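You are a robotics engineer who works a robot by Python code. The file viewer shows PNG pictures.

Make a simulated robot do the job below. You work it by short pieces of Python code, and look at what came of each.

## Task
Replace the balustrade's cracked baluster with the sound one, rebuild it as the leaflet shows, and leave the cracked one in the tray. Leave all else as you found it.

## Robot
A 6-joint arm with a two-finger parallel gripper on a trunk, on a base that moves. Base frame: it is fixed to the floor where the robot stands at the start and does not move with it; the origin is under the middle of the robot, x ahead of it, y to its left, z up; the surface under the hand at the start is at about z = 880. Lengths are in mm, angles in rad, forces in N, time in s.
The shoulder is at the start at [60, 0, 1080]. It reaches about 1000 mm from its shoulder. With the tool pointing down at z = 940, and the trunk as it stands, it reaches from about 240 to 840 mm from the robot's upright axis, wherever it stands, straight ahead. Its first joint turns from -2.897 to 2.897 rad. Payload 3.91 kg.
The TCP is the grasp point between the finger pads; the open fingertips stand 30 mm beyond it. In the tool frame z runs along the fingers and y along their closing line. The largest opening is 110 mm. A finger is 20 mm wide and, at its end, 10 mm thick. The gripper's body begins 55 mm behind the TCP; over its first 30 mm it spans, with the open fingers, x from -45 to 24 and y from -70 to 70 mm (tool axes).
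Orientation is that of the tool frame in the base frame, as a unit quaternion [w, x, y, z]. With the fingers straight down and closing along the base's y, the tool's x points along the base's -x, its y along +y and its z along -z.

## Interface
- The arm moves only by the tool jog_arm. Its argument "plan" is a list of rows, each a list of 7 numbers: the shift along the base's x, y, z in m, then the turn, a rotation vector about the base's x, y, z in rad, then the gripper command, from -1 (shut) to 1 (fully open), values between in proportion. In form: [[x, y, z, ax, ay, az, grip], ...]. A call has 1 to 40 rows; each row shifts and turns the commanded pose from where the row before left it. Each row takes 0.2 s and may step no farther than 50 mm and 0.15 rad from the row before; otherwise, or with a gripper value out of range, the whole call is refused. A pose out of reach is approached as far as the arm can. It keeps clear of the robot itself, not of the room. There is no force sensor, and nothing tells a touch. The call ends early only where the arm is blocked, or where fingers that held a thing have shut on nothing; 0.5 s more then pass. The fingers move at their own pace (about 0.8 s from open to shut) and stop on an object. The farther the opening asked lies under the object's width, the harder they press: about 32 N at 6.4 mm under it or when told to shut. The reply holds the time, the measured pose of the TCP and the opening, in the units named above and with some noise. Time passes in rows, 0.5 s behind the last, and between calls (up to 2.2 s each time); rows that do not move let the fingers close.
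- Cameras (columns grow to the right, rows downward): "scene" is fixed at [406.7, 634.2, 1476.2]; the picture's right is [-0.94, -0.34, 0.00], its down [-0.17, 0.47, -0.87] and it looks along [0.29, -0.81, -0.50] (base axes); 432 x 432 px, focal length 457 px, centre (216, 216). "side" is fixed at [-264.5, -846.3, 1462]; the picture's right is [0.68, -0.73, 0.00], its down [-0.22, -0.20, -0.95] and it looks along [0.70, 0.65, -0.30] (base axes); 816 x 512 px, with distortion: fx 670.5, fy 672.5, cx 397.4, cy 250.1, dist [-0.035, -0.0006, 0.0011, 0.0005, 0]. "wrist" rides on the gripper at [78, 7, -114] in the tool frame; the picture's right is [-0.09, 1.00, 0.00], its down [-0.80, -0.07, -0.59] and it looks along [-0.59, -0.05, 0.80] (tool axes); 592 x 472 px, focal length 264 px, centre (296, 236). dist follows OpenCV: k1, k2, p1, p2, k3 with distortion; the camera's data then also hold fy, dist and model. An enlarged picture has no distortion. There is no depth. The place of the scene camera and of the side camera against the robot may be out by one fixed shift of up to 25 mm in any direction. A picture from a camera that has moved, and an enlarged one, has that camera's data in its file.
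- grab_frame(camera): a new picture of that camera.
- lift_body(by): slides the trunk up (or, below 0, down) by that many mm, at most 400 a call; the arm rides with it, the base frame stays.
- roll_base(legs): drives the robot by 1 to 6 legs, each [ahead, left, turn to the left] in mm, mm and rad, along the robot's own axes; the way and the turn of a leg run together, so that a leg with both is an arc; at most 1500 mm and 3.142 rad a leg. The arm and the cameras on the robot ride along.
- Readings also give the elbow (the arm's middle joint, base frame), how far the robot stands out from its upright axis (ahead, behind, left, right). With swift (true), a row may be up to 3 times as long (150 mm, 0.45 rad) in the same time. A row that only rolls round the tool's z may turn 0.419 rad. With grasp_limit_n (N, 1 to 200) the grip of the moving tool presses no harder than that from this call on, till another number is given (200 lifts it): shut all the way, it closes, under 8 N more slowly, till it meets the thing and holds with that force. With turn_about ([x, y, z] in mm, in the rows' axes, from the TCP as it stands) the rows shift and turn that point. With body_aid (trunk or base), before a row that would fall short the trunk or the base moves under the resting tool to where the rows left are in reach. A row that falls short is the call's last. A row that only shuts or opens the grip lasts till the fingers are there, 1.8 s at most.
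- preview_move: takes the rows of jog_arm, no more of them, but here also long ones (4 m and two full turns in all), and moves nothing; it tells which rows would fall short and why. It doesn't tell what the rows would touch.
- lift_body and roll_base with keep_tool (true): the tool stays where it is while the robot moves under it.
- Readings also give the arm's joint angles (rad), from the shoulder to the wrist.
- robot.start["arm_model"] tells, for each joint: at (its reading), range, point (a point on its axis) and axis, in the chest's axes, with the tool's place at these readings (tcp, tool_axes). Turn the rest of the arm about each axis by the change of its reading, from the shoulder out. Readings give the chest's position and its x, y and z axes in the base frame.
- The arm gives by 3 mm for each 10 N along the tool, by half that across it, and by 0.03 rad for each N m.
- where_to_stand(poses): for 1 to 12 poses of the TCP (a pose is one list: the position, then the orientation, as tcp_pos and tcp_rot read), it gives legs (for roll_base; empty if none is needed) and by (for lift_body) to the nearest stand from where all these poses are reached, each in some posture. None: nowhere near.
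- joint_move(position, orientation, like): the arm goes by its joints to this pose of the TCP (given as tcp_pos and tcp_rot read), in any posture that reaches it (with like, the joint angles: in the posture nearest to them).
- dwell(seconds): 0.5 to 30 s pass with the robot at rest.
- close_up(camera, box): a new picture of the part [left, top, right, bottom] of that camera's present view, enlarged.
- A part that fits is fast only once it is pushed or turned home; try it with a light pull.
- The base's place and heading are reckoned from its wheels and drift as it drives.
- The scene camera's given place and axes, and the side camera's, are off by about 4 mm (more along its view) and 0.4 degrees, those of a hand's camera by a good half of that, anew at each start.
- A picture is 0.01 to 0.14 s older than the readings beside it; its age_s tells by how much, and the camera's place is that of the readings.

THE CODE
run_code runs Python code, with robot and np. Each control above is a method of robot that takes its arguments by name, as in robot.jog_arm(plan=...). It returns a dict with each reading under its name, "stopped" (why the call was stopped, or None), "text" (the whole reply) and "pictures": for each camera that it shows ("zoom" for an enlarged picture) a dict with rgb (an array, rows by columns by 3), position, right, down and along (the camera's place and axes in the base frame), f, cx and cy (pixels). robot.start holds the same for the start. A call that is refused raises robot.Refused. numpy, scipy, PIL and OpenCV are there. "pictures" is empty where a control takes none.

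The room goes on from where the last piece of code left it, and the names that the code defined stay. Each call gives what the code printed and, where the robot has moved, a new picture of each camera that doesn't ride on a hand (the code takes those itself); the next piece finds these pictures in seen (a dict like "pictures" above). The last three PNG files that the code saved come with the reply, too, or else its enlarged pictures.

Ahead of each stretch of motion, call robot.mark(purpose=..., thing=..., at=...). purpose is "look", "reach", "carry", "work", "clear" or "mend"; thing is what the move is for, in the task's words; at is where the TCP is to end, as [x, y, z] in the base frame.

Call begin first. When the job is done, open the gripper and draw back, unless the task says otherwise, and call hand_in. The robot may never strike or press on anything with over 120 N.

Request:
begin()

```text
The code runs in /workdir/runs/start0.
clock: 0.0
tcp_pos: [391.4, -302.3, 1185.4]
tcp_rot: [0.001, 0.0, 1.0, 0.0]
grip_width: 110.2
joint angles: [0.592, 0.342, 0.0, 1.401, 0.0, 1.4, -0.592]
elbow: [139.6, -56.5, 1502.0]
trunk travel left (down, up): [-495.0, 45.0]
robot x, y, heading: [-0.2, -0.7, 0.0]
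stands out: [478.0, 280.0, 280.0, 372.0]
chest position: [1.1, -1.2, 1079.0]
chest axes: [[1.0, 0.0, -0.0005], [0.0, 1.0, 0.0008], [0.0005, -0.0008, 1.0]]
at 0 s; pictures: scene, side
```

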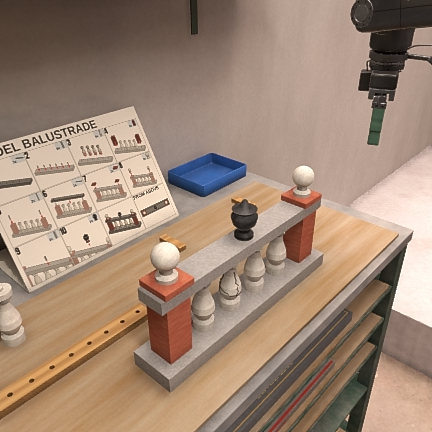

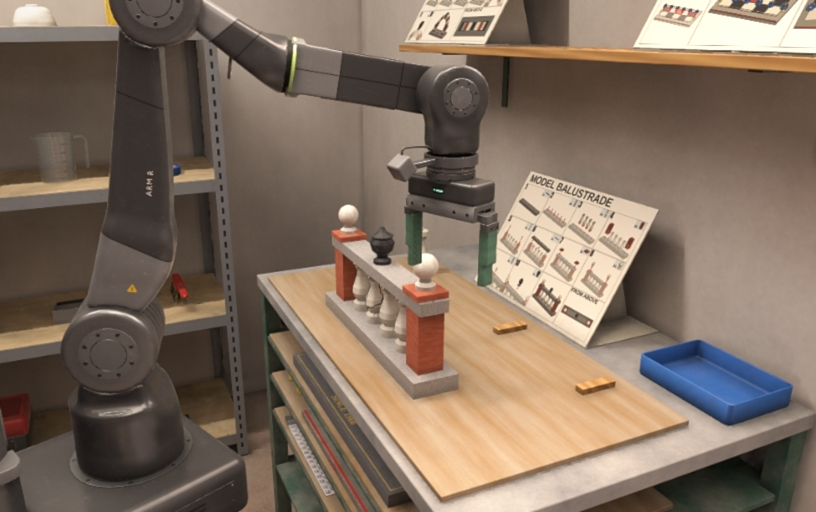

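```python
from PIL import Image
import json
print(robot.start.keys())
print(robot.start['arm_model'])
def save(p,name,s=1):
    im=Image.fromarray(p['rgb'])
    if s!=1: im=im.resize((int(im.width*s),int(im.height*s)),Image.LANCZOS)
    im.save(name)
r=robot.close_up(camera='scene',box=[0,95,190,295]); z1=r['pictures']['zoom']; print(z1['rgb'].shape,{k:v for k,v in z1.items() if k!='rgb'}); save(z1,'a.png')
r=robot.close_up(camera='side',box=[480,165,670,355]); z2=r['pictures']['zoom']; save(z2,'b.png')
r=robot.grab_frame(camera='wrist'); w0=r['pictures']['wrist']; save(w0,'c.png',2); print({k:v for k,v in w0.items() if k!='rgb'})
print(r['text'])
```

```text
dict_keys(['stopped', 'text', 'clock', 'tcp_pos', 'tcp_rot', 'grip_width', 'joint angles', 'elbow', 'trunk travel left (down, up)', 'robot x, y, heading', 'stands out', 'chest position', 'chest axes', 'pictures', 'arm_model'])
{'at': [0.59254, 0.34174, 0.0, 1.4008, -0.00017, 1.39906, -0.59236], 'range': [[-2.86234, 2.86234], [-1.46608, 2.05949], [0.0, 0.0], [0.03491, 2.6529], [-2.86234, 2.86234], [-2.00713, 2.00713], [-3.00197, 3.00197]], 'point': [[59.5, 0.7, -179.9], [59.4, 0.8, 0.1], [95.3, -23.2, 121.7], [139.7, -53.0, 422.1], [226.8, -111.7, 353.2], [390.6, -300.4, 311.6], [390.6, -300.4, 241.6]], 'axis': [[0.0005, -0.0008, -1.0], [0.5584, 0.8295, -0.0004], [0.0, 0.0, 0.0], [0.5584, 0.8295, -0.0004], [0.8174, -0.5503, -0.1702], [0.5584, 0.8296, -0.0005], [0.0004, -0.0008, -1.0]], 'slides': [False, False, False, False, False, False, False], 'tcp': [390.6, -300.6, 106.6], 'tool_axes': [[-1.0, 0.0, -0.0004], [0.0, 1.0, -0.0008], [0.0004, -0.0008, -1.0]]}
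(432, 432, 3) {'position': array([ 406.7,  634.2, 1476.2]), 'right': array([-0.9402, -0.3405,  0.    ]), 'down': array([-0.1705,  0.4707, -0.8657]), 'along': array([ 0.2947, -0.8139, -0.5006]), 'f': 986.4, 'cx': 466.6, 'cy': 261.4, 'age_s': 0.089}
{'position': array([ 315.5, -295.9, 1300.3]), 'right': array([0.0872, 0.9962, 0.0016]), 'down': array([ 0.8011, -0.0711,  0.5942]), 'along': array([ 0.592 , -0.0505, -0.8043]), 'f': 264.0, 'cx': 296.0, 'cy': 236.0, 'age_s': 0.088}
taken
at 0 s; pictures: a.png, b.png, c.png
```

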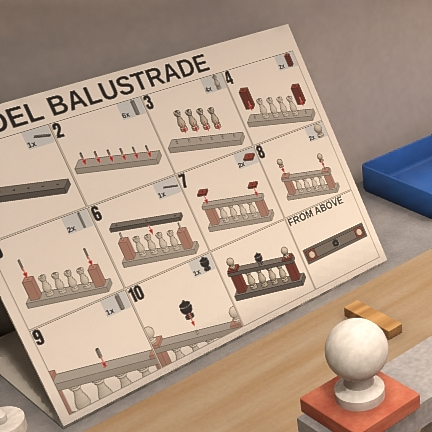

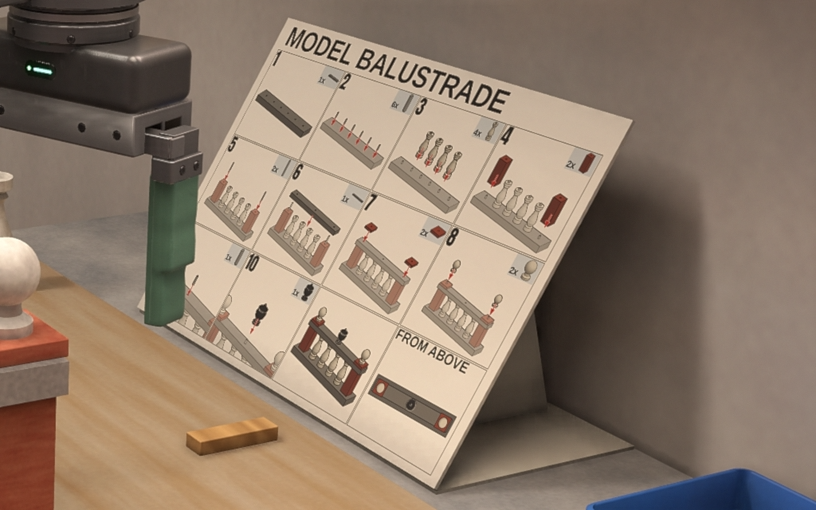

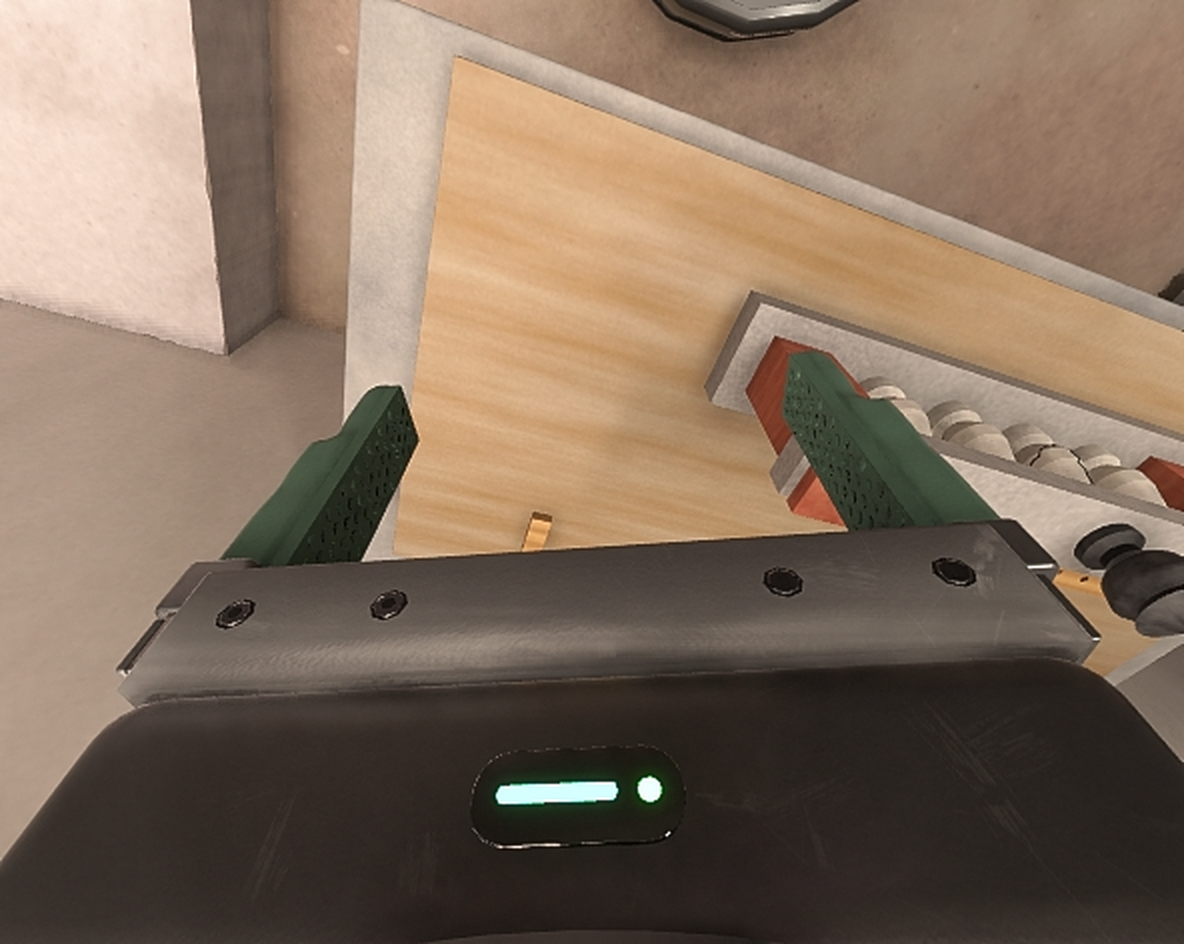

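```python
def zoom(cam,box):
    return robot.close_up(camera=cam,box=[float(b) for b in box])['pictures']['zoom']
def sheet(ps,name,cols=3,s=1):
    ims=[Image.fromarray(p['rgb'] if isinstance(p,dict) else p) for p in ps]
    ims=[im.resize((int(im.width*s),int(im.height*s)),Image.LANCZOS) for im in ims]
    w=max(i.width for i in ims);h=max(i.height for i in ims)
    rows=(len(ims)+cols-1)//cols
    S=Image.new('RGB',(w*cols,h*rows))
    for k,i in enumerate(ims): S.paste(i,((k%cols)*w,(k//cols)*h))
    S.save(name)
cs=[(50,165),(93,152),(130,142),(25,220),(70,203),(110,187),(145,175),(45,265),(90,245)]
ps=[zoom('scene',[max(0,x-27),y-27,max(0,x-27)+54,y+27]) for x,y in cs]
sheet(ps,'a.png')
ps=[zoom('side',b) for b in [[505,180,605,243],[560,200,660,263],[490,220,590,283],[545,245,645,308],[480,255,580,318],[520,280,620,343]]]
sheet(ps,'b.png',2)
```

```text
at 0 s; pictures: a.png, b.png
```

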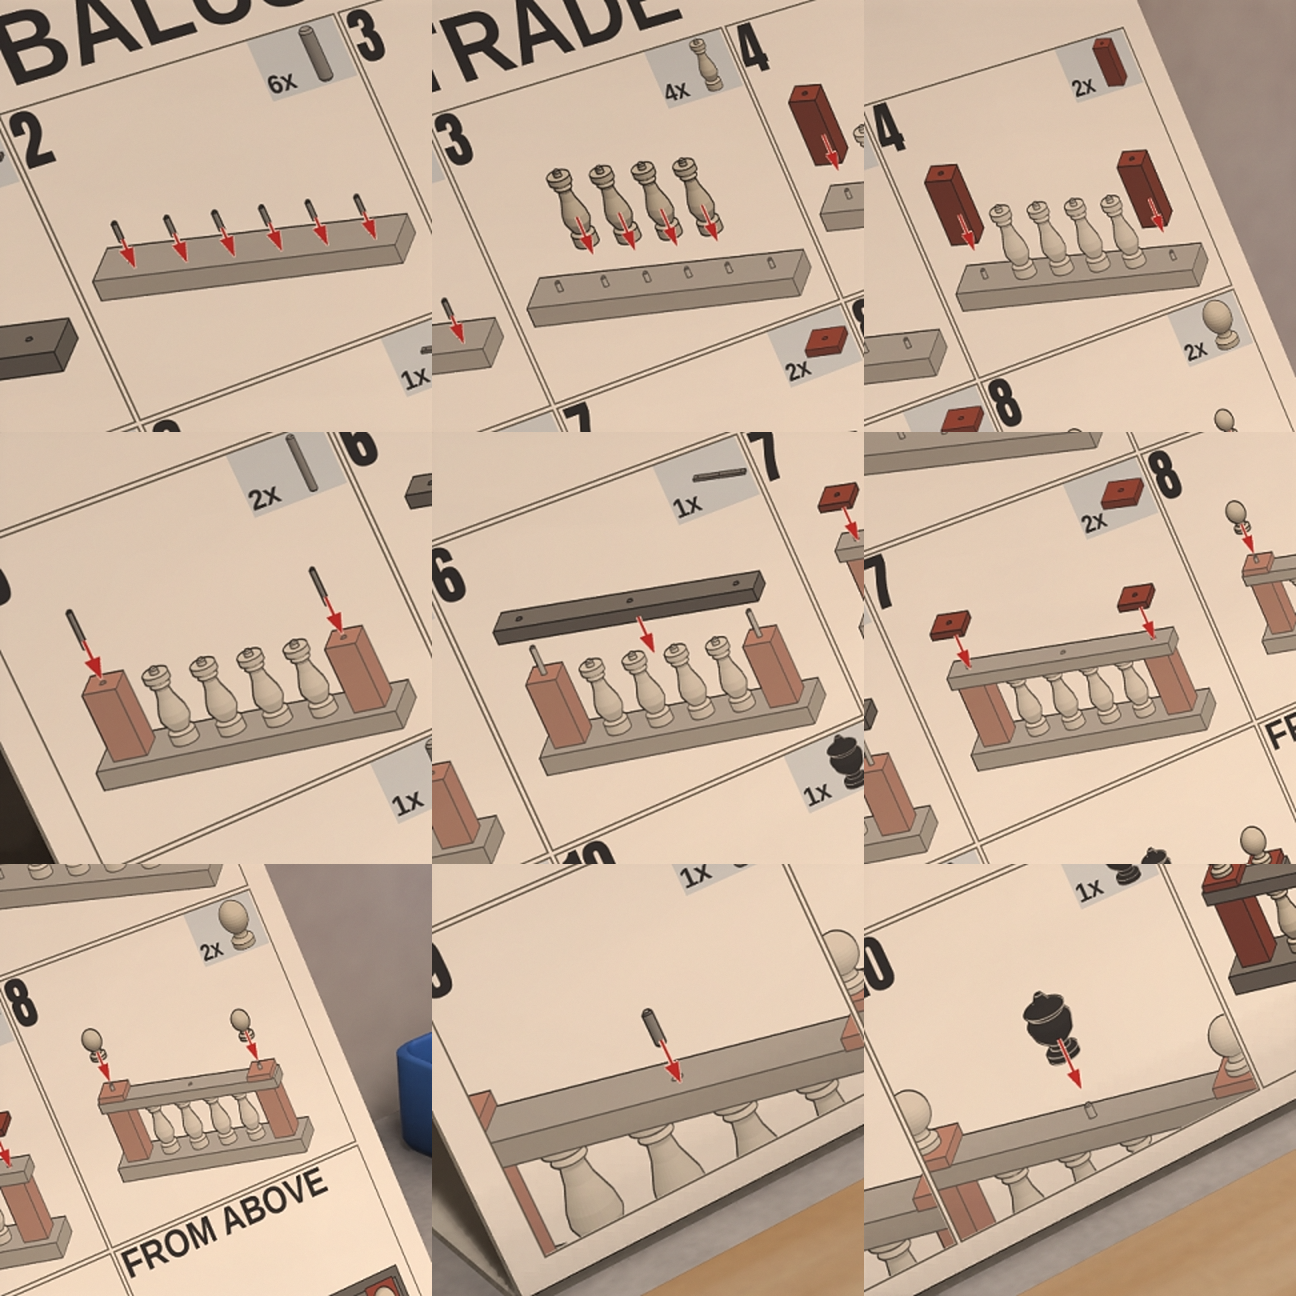

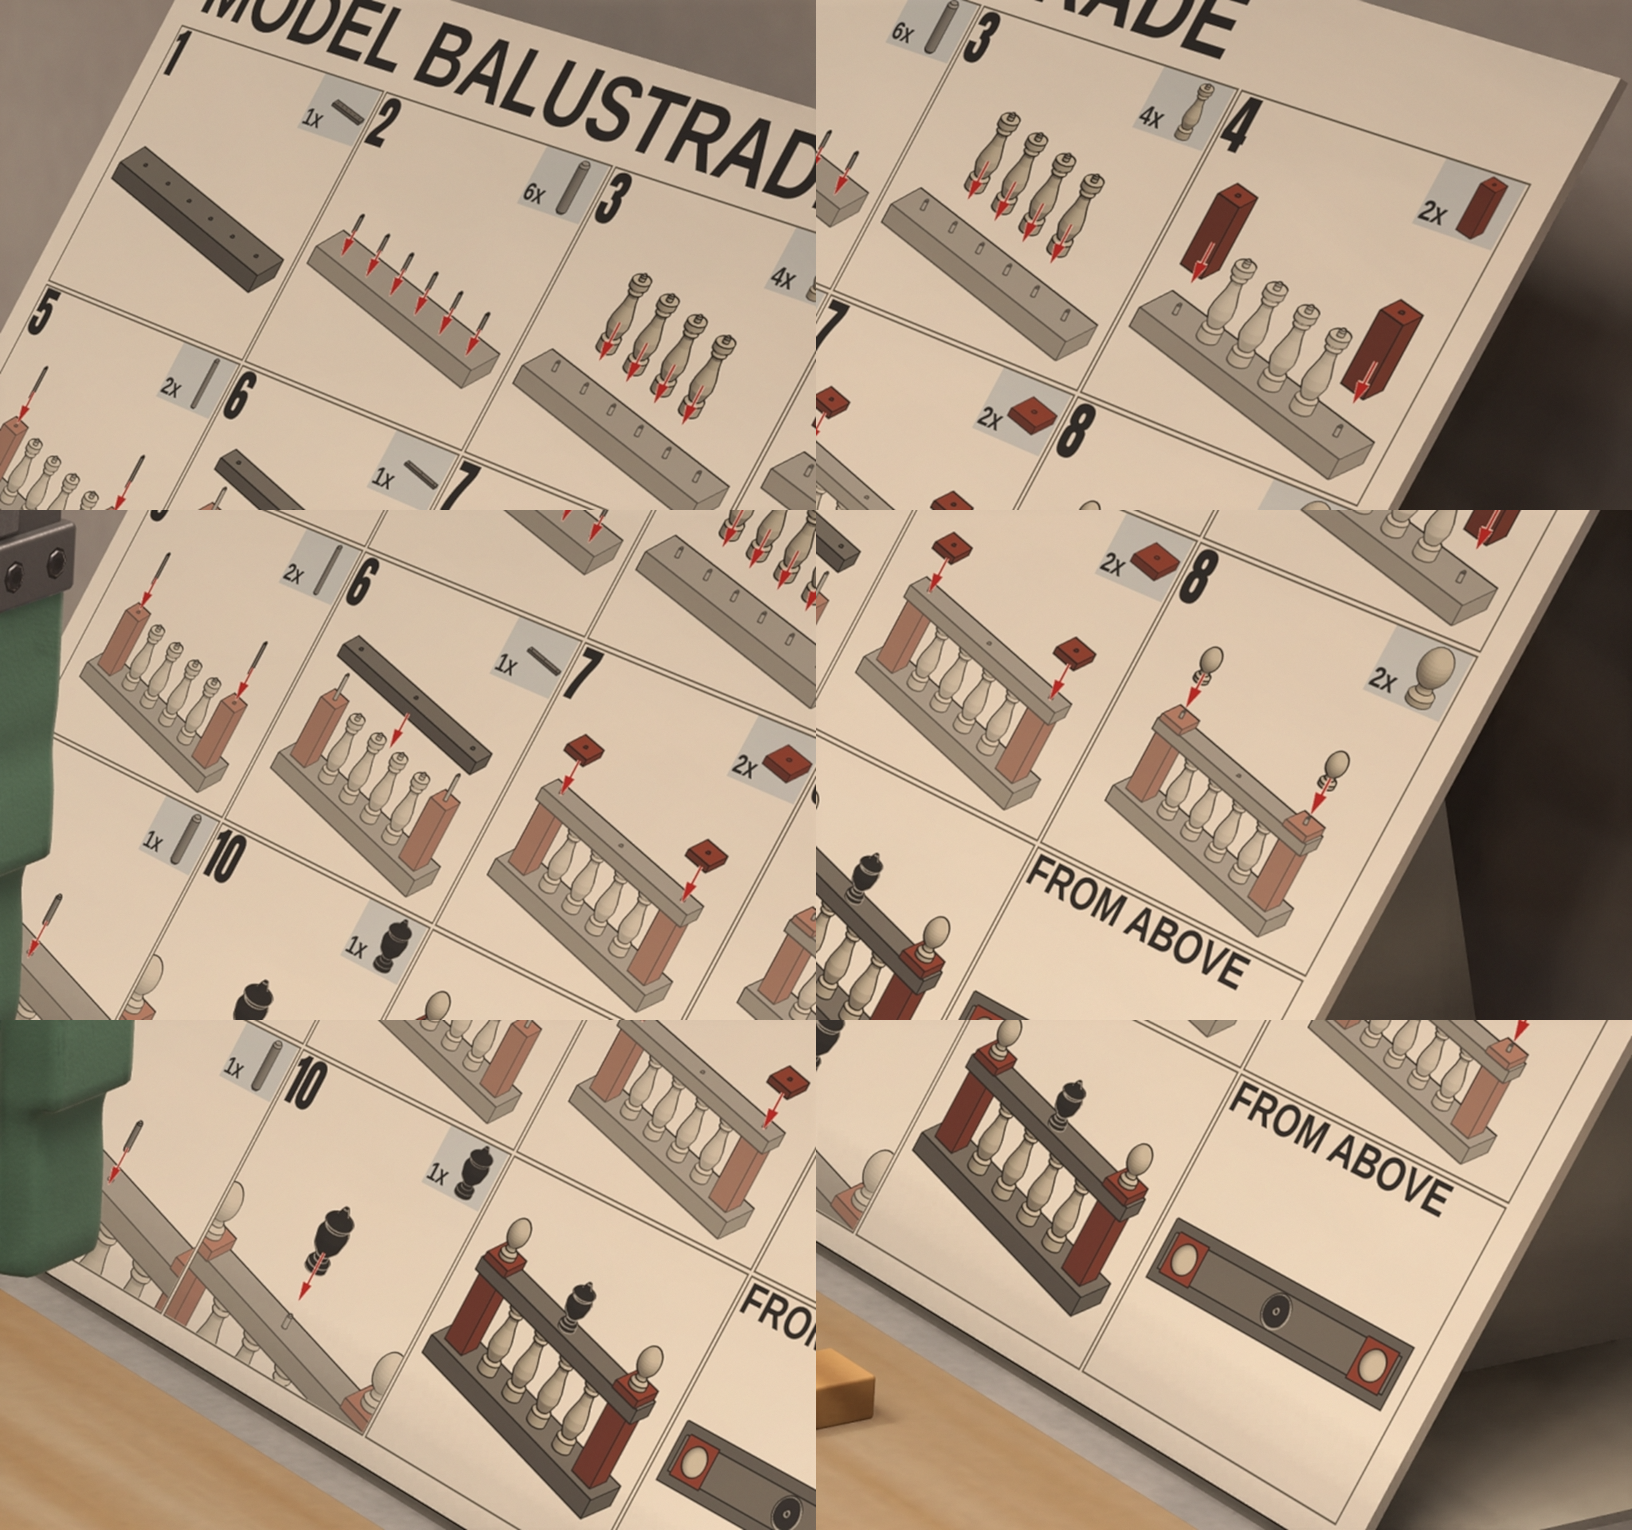

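```python
ps=[zoom('scene',b) for b in [[120,230,230,340],[190,185,300,295],[245,155,345,255],[125,295,235,405],[180,245,280,345],[0,270,90,360],[0,290,150,440-8],[130,180,270,320],[160,130,260,230]]]
sheet(ps,'a.png')
ps=[zoom('side',b) for b in [[300,195,460,295],[340,245,500,345],[320,300,480,400],[470,295,640,402],[620,320,816,443],[390,215,470,265]]]
sheet(ps,'b.png',2)
```

```text
at 0 s; pictures: a.png, b.png
```

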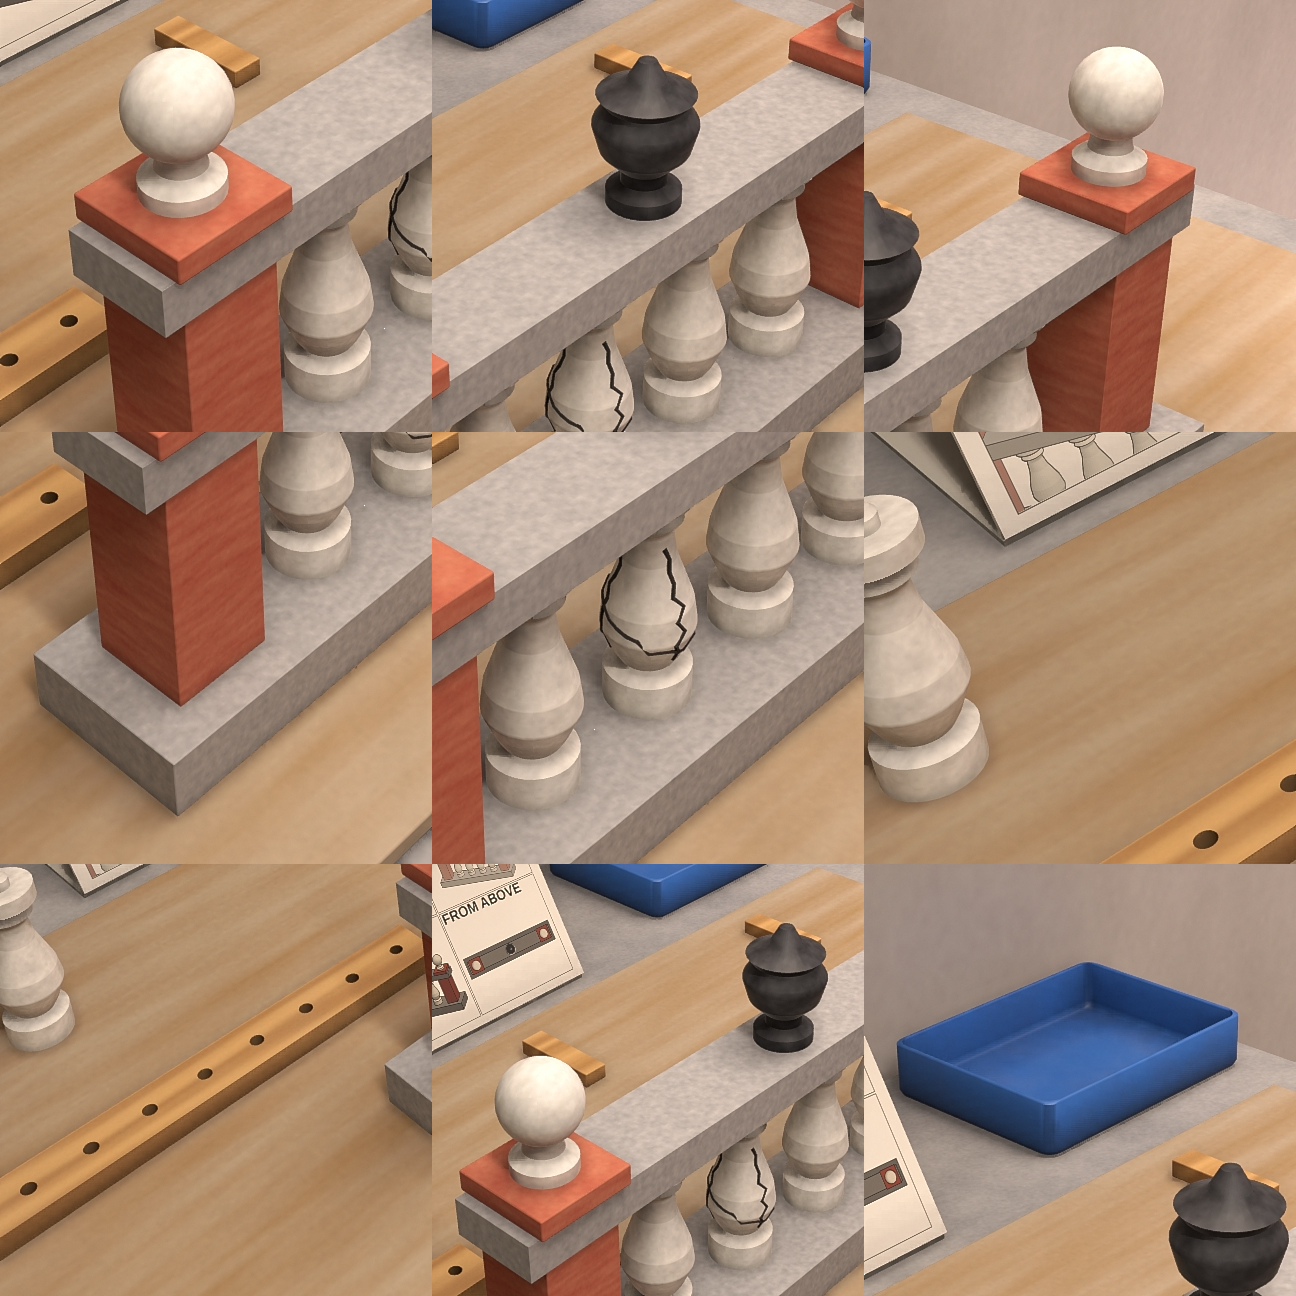

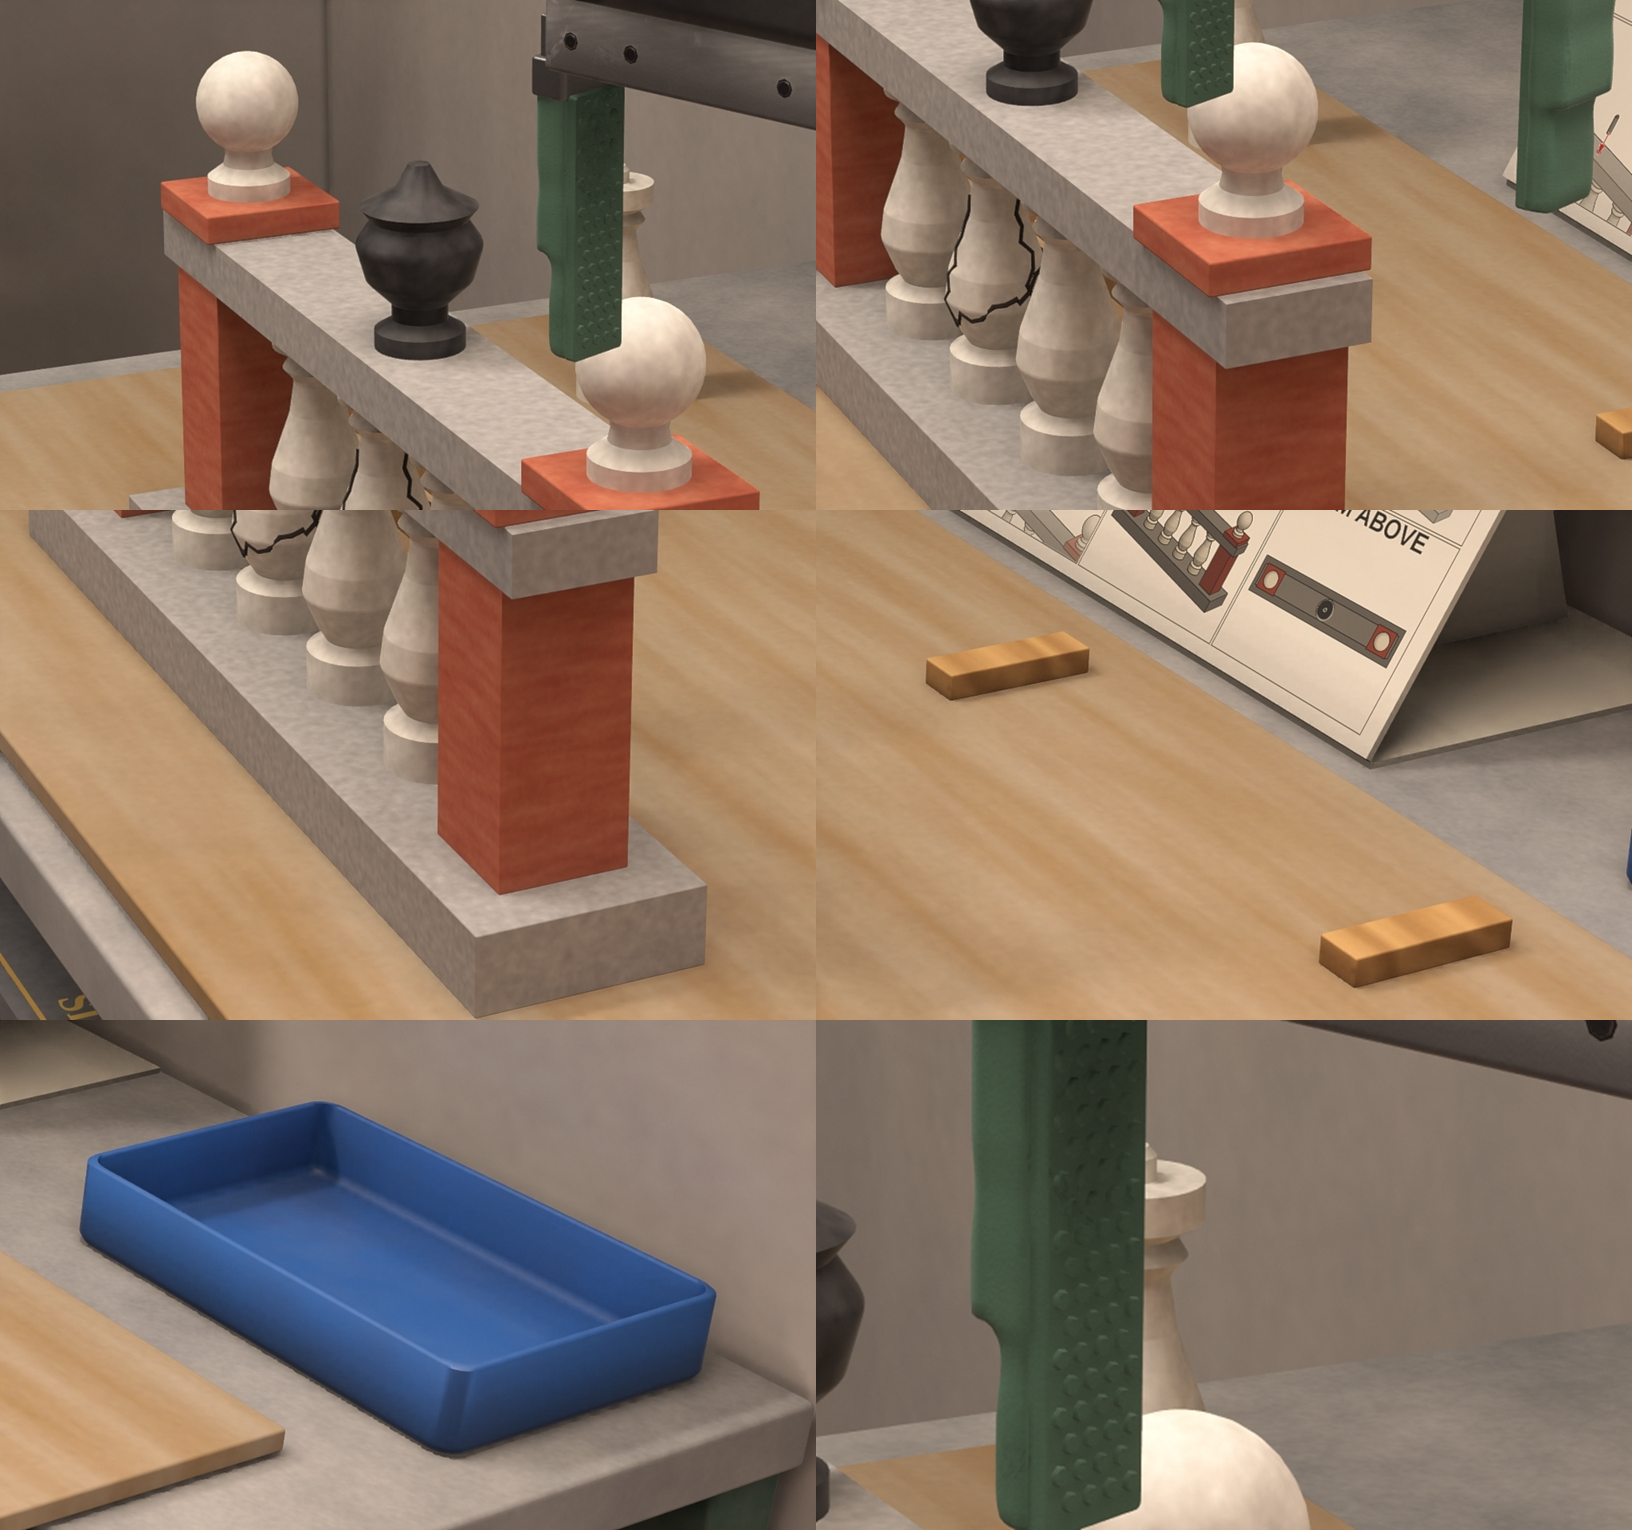

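```python
from scipy.spatial.transform import Rotation as Rot
from scipy.optimize import least_squares
import cv2
def ray(p,u,v):
    d=np.array(p['along'])+np.array(p['right'])*(u-p['cx'])/p['f']+np.array(p['down'])*(v-p['cy'])/p.get('fy',p['f'])
    return np.array(p['position'],float),d/np.linalg.norm(d)
def proj(p,X):
    X=np.atleast_2d(X)-np.array(p['position'])
    z=X@np.array(p['along'])
    return np.stack([p['cx']+p['f']*(X@np.array(p['right']))/z,p['cy']+p.get('fy',p['f'])*(X@np.array(p['down']))/z],-1)
def tri(obs):
    A=np.zeros((3,3));b=np.zeros(3);rs=[ray(*o) for o in obs]
    for o,d in rs:
        M=np.eye(3)-np.outer(d,d);A+=M;b+=M@o
    X=np.linalg.solve(A,b)
    return X,[round(float(np.linalg.norm(np.cross(X-o,d))),2) for o,d in rs]
def onz(p,u,v,z):
    o,d=ray(p,u,v);return o+d*(z-o[2])/d[2]
np.set_printoptions(precision=2,suppress=True,linewidth=160)
SC=[zoom('scene',b) for b in [[120,230,230,340],[190,185,300,295],[245,155,345,255],[125,295,235,405],[180,245,280,345],[0,270,90,360],[0,290,150,440-8],[130,180,270,320],[160,130,260,230]]]
SD=ps
for p in SC+SD: print(p['rgb'].shape,p['f'],p.get('fy'),p['cx'],p['cy'])
def sc(x,y): return (SC[int(y//432)*3+int(x//432)],x%432,y%432)
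def sd(x,y): return (SD[int(y//510)*2+int(x//816)],x%816,y%510)
pts={'ballL':(sc(177,105),sd(247,102)),'ballR':(sc(1116,93),sd(1253,107)),'urntop':(sc(648,58),sd(418,162)),
'capL near-in':(sc(292,186),sd(208,218)),'capL near-out':(sc(180,262),sd(161,182)),
'capR near-in':(sc(1127,214),sd(1133,205)),'capR near-out':(sc(1195,168),sd(1212,266)),
'batten1':(sc(155,31),sd(1088,649)),'tray':(sc(1088,963),sd(715,1289)),'tray2':(sc(1050,1102),sd(92,1159))}
for k,o in pts.items(): print(k,*tri(o))
print({k:v for k,v in robot.start['pictures']['side'].items() if k!='rgb'})
```

```text
(432, 432, 3) 1793.5 None 377.0 -55.0
(432, 432, 3) 1793.5 None 102.1 121.7
(432, 432, 3) 1972.8 None -125.3 263.5
(432, 432, 3) 1793.5 None 357.4 -310.3
(432, 432, 3) 1972.8 None 155.5 -125.3
(432, 432, 3) 2192.0 None 1036.8 -259.2
(432, 432, 3) 1315.2 None 622.1 -190.1
(432, 432, 3) 1409.1 None 265.4 111.1
(432, 432, 3) 1972.8 None 241.9 371.5
(510, 816, 3) 3414.7 None 496.8 281.0
(510, 816, 3) 3416.4 None 292.7 26.7
(510, 816, 3) 3412.9 None 394.9 -252.6
(510, 816, 3) 3184.6 None -344.0 -212.9
(510, 816, 3) 2710.7 None -903.3 -280.6
(510, 816, 3) 6836.5 None 75.2 357.9
ballL [ 656.23  162.03 1109.45] [5.1, 5.1]
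ballR [ 522.01 -169.2  1107.72] [3.86, 3.86]
urntop [ 589.11   -3.17 1128.86] [4.37, 4.37]
capL near-in [ 619.18  146.58 1071.22] [4.79, 4.79]
capL near-out [ 640.04  199.32 1071.5 ] [5.37, 5.37]
capR near-in [ 506.58 -130.97 1069.01] [3.74, 3.74]
capR near-out [ 485.16 -184.98 1068.53] [3.24, 3.24]
batten1 [ 841.73 -170.01  900.29] [6.14, 6.14]
tray [ 889.05 -653.39  921.24] [5.38, 5.38]
tray2 [ 828.92 -421.31  922.93] [4.94, 4.94]
{'position': array([-264.5, -846.3, 1462. ]), 'right': array([ 0.68, -0.73,  0.  ]), 'down': array([-0.22, -0.2 , -0.95]), 'along': array([ 0.7 ,  0.65, -0.3 ]), 'f': 670.5, 'cx': 397.4, 'cy': 250.1, 'fy': 672.5, 'dist': array([-0.04, -0.  ,  0.  ,  0.  ,  0.  ]), 'model': 'radial', 'age_s': 0.101}
at 0 s; pictures: 041_zoom.png, 042_zoom.png, 043_zoom.png
```

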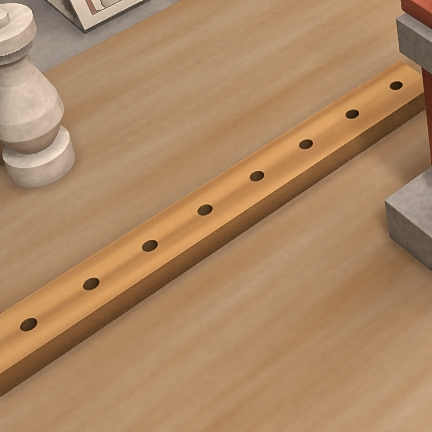

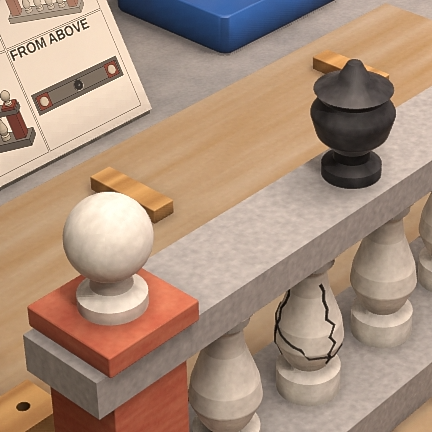

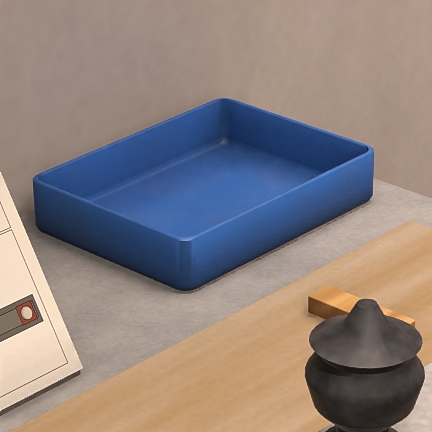

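```python
import time,os,glob
CAM={'scene':(432,432),'side':(816,512),'wrist':(592,472)}
F0={'scene':456.67,'side':670.5,'wrist':264.0}
def mosaic(cam,box,s=6):
    W,H=CAM[cam]; tw,th=W/s,H/s
    l,t,r_,b=box
    nx=max(1,int(np.ceil((r_-l-tw)/(tw*0.9)))+1); ny=max(1,int(np.ceil((b-t-th)/(th*0.9)))+1)
    xs=np.linspace(l,r_-tw,nx) if nx>1 else [(l+r_-tw)/2]
    ys=np.linspace(t,b-th,ny) if ny>1 else [(t+b-th)/2]
    tiles=[]
    for y in ys:
        for x in xs:
            x=min(max(x,0),W-tw);y=min(max(y,0),H-th)
            tiles.append(zoom(cam,[x,y,x+tw,y+th]))
    f=F0[cam]*s
    x0=min(-p['cx']/p['f'] for p in tiles);x1=max((p['rgb'].shape[1]-p['cx'])/p['f'] for p in tiles)
    y0=min(-p['cy']/p['f'] for p in tiles);y1=max((p['rgb'].shape[0]-p['cy'])/p['f'] for p in tiles)
    w=int((x1-x0)*f);h=int((y1-y0)*f);cx=-x0*f;cy=-y0*f
    acc=np.zeros((h,w,3),np.float32);wt=np.zeros((h,w),np.float32)
    for p in tiles:
        k=f/p['f']
        M=np.array([[k,0,cx-k*p['cx']+0.5*k-0.5],[0,k,cy-k*p['cy']+0.5*k-0.5]])
        m=np.zeros(p['rgb'].shape[:2],np.float32);m[2:-2,2:-2]=1
        acc+=cv2.warpAffine(p['rgb'].astype(np.float32)*m[...,None],M,(w,h));wt+=cv2.warpAffine(m,M,(w,h))
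    out={'rgb':np.clip(acc/np.maximum(wt,1e-3)[...,None],0,255).astype(np.uint8),'f':f,'cx':cx,'cy':cy,'cam':cam}
    for k in ['position','right','down','along']: out[k]=np.mean([p[k] for p in tiles],0)
    out['sd']=np.std([p['position'] for p in tiles],0); out['tf']=[p['f'] for p in tiles]
    return out
t=time.time()
M_sc=mosaic('scene',[0,60,432,432]); print(time.time()-t)
M_sd=mosaic('side',[260,170,700,505]); print(time.time()-t)
M_w=mosaic('wrist',[50,0,592,370]); print(time.time()-t, M_w['sd'],M_w['tf'][:4])
for m in (M_sc,M_sd,M_w): print(m['rgb'].shape,m['cx'],m['cy'])
def crop(p,box,s=1):
    l,t,r_,b=[int(x) for x in box]
    q=dict(p); im=Image.fromarray(p['rgb']).crop((l,t,r_,b))
    if s!=1: im=im.resize((int(im.width*s),int(im.height*s)),Image.BICUBIC)
    q['rgb']=np.array(im);q['f']=p['f']*s;q['cx']=(p['cx']-l)*s;q['cy']=(p['cy']-t)*s
    return q
save(M_sc,'a.png',0.5);save(M_sd,'b.png',0.5);save(M_w,'c.png',0.5)
```

```text
19.84072756767273
38.73027992248535
60.043572664260864 [0. 0. 0.] [1583.6, 1583.6, 1583.6, 1583.6]
(2232, 2592, 3) 1296.0094598540145 936.0068321167882
(2025, 2670, 3) 832.7572497543524 485.02745009074414
(2219, 3251, 3) 1475.7795036938815 1415.75751452387
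at 0 s; pictures: a.png, b.png, c.png
```

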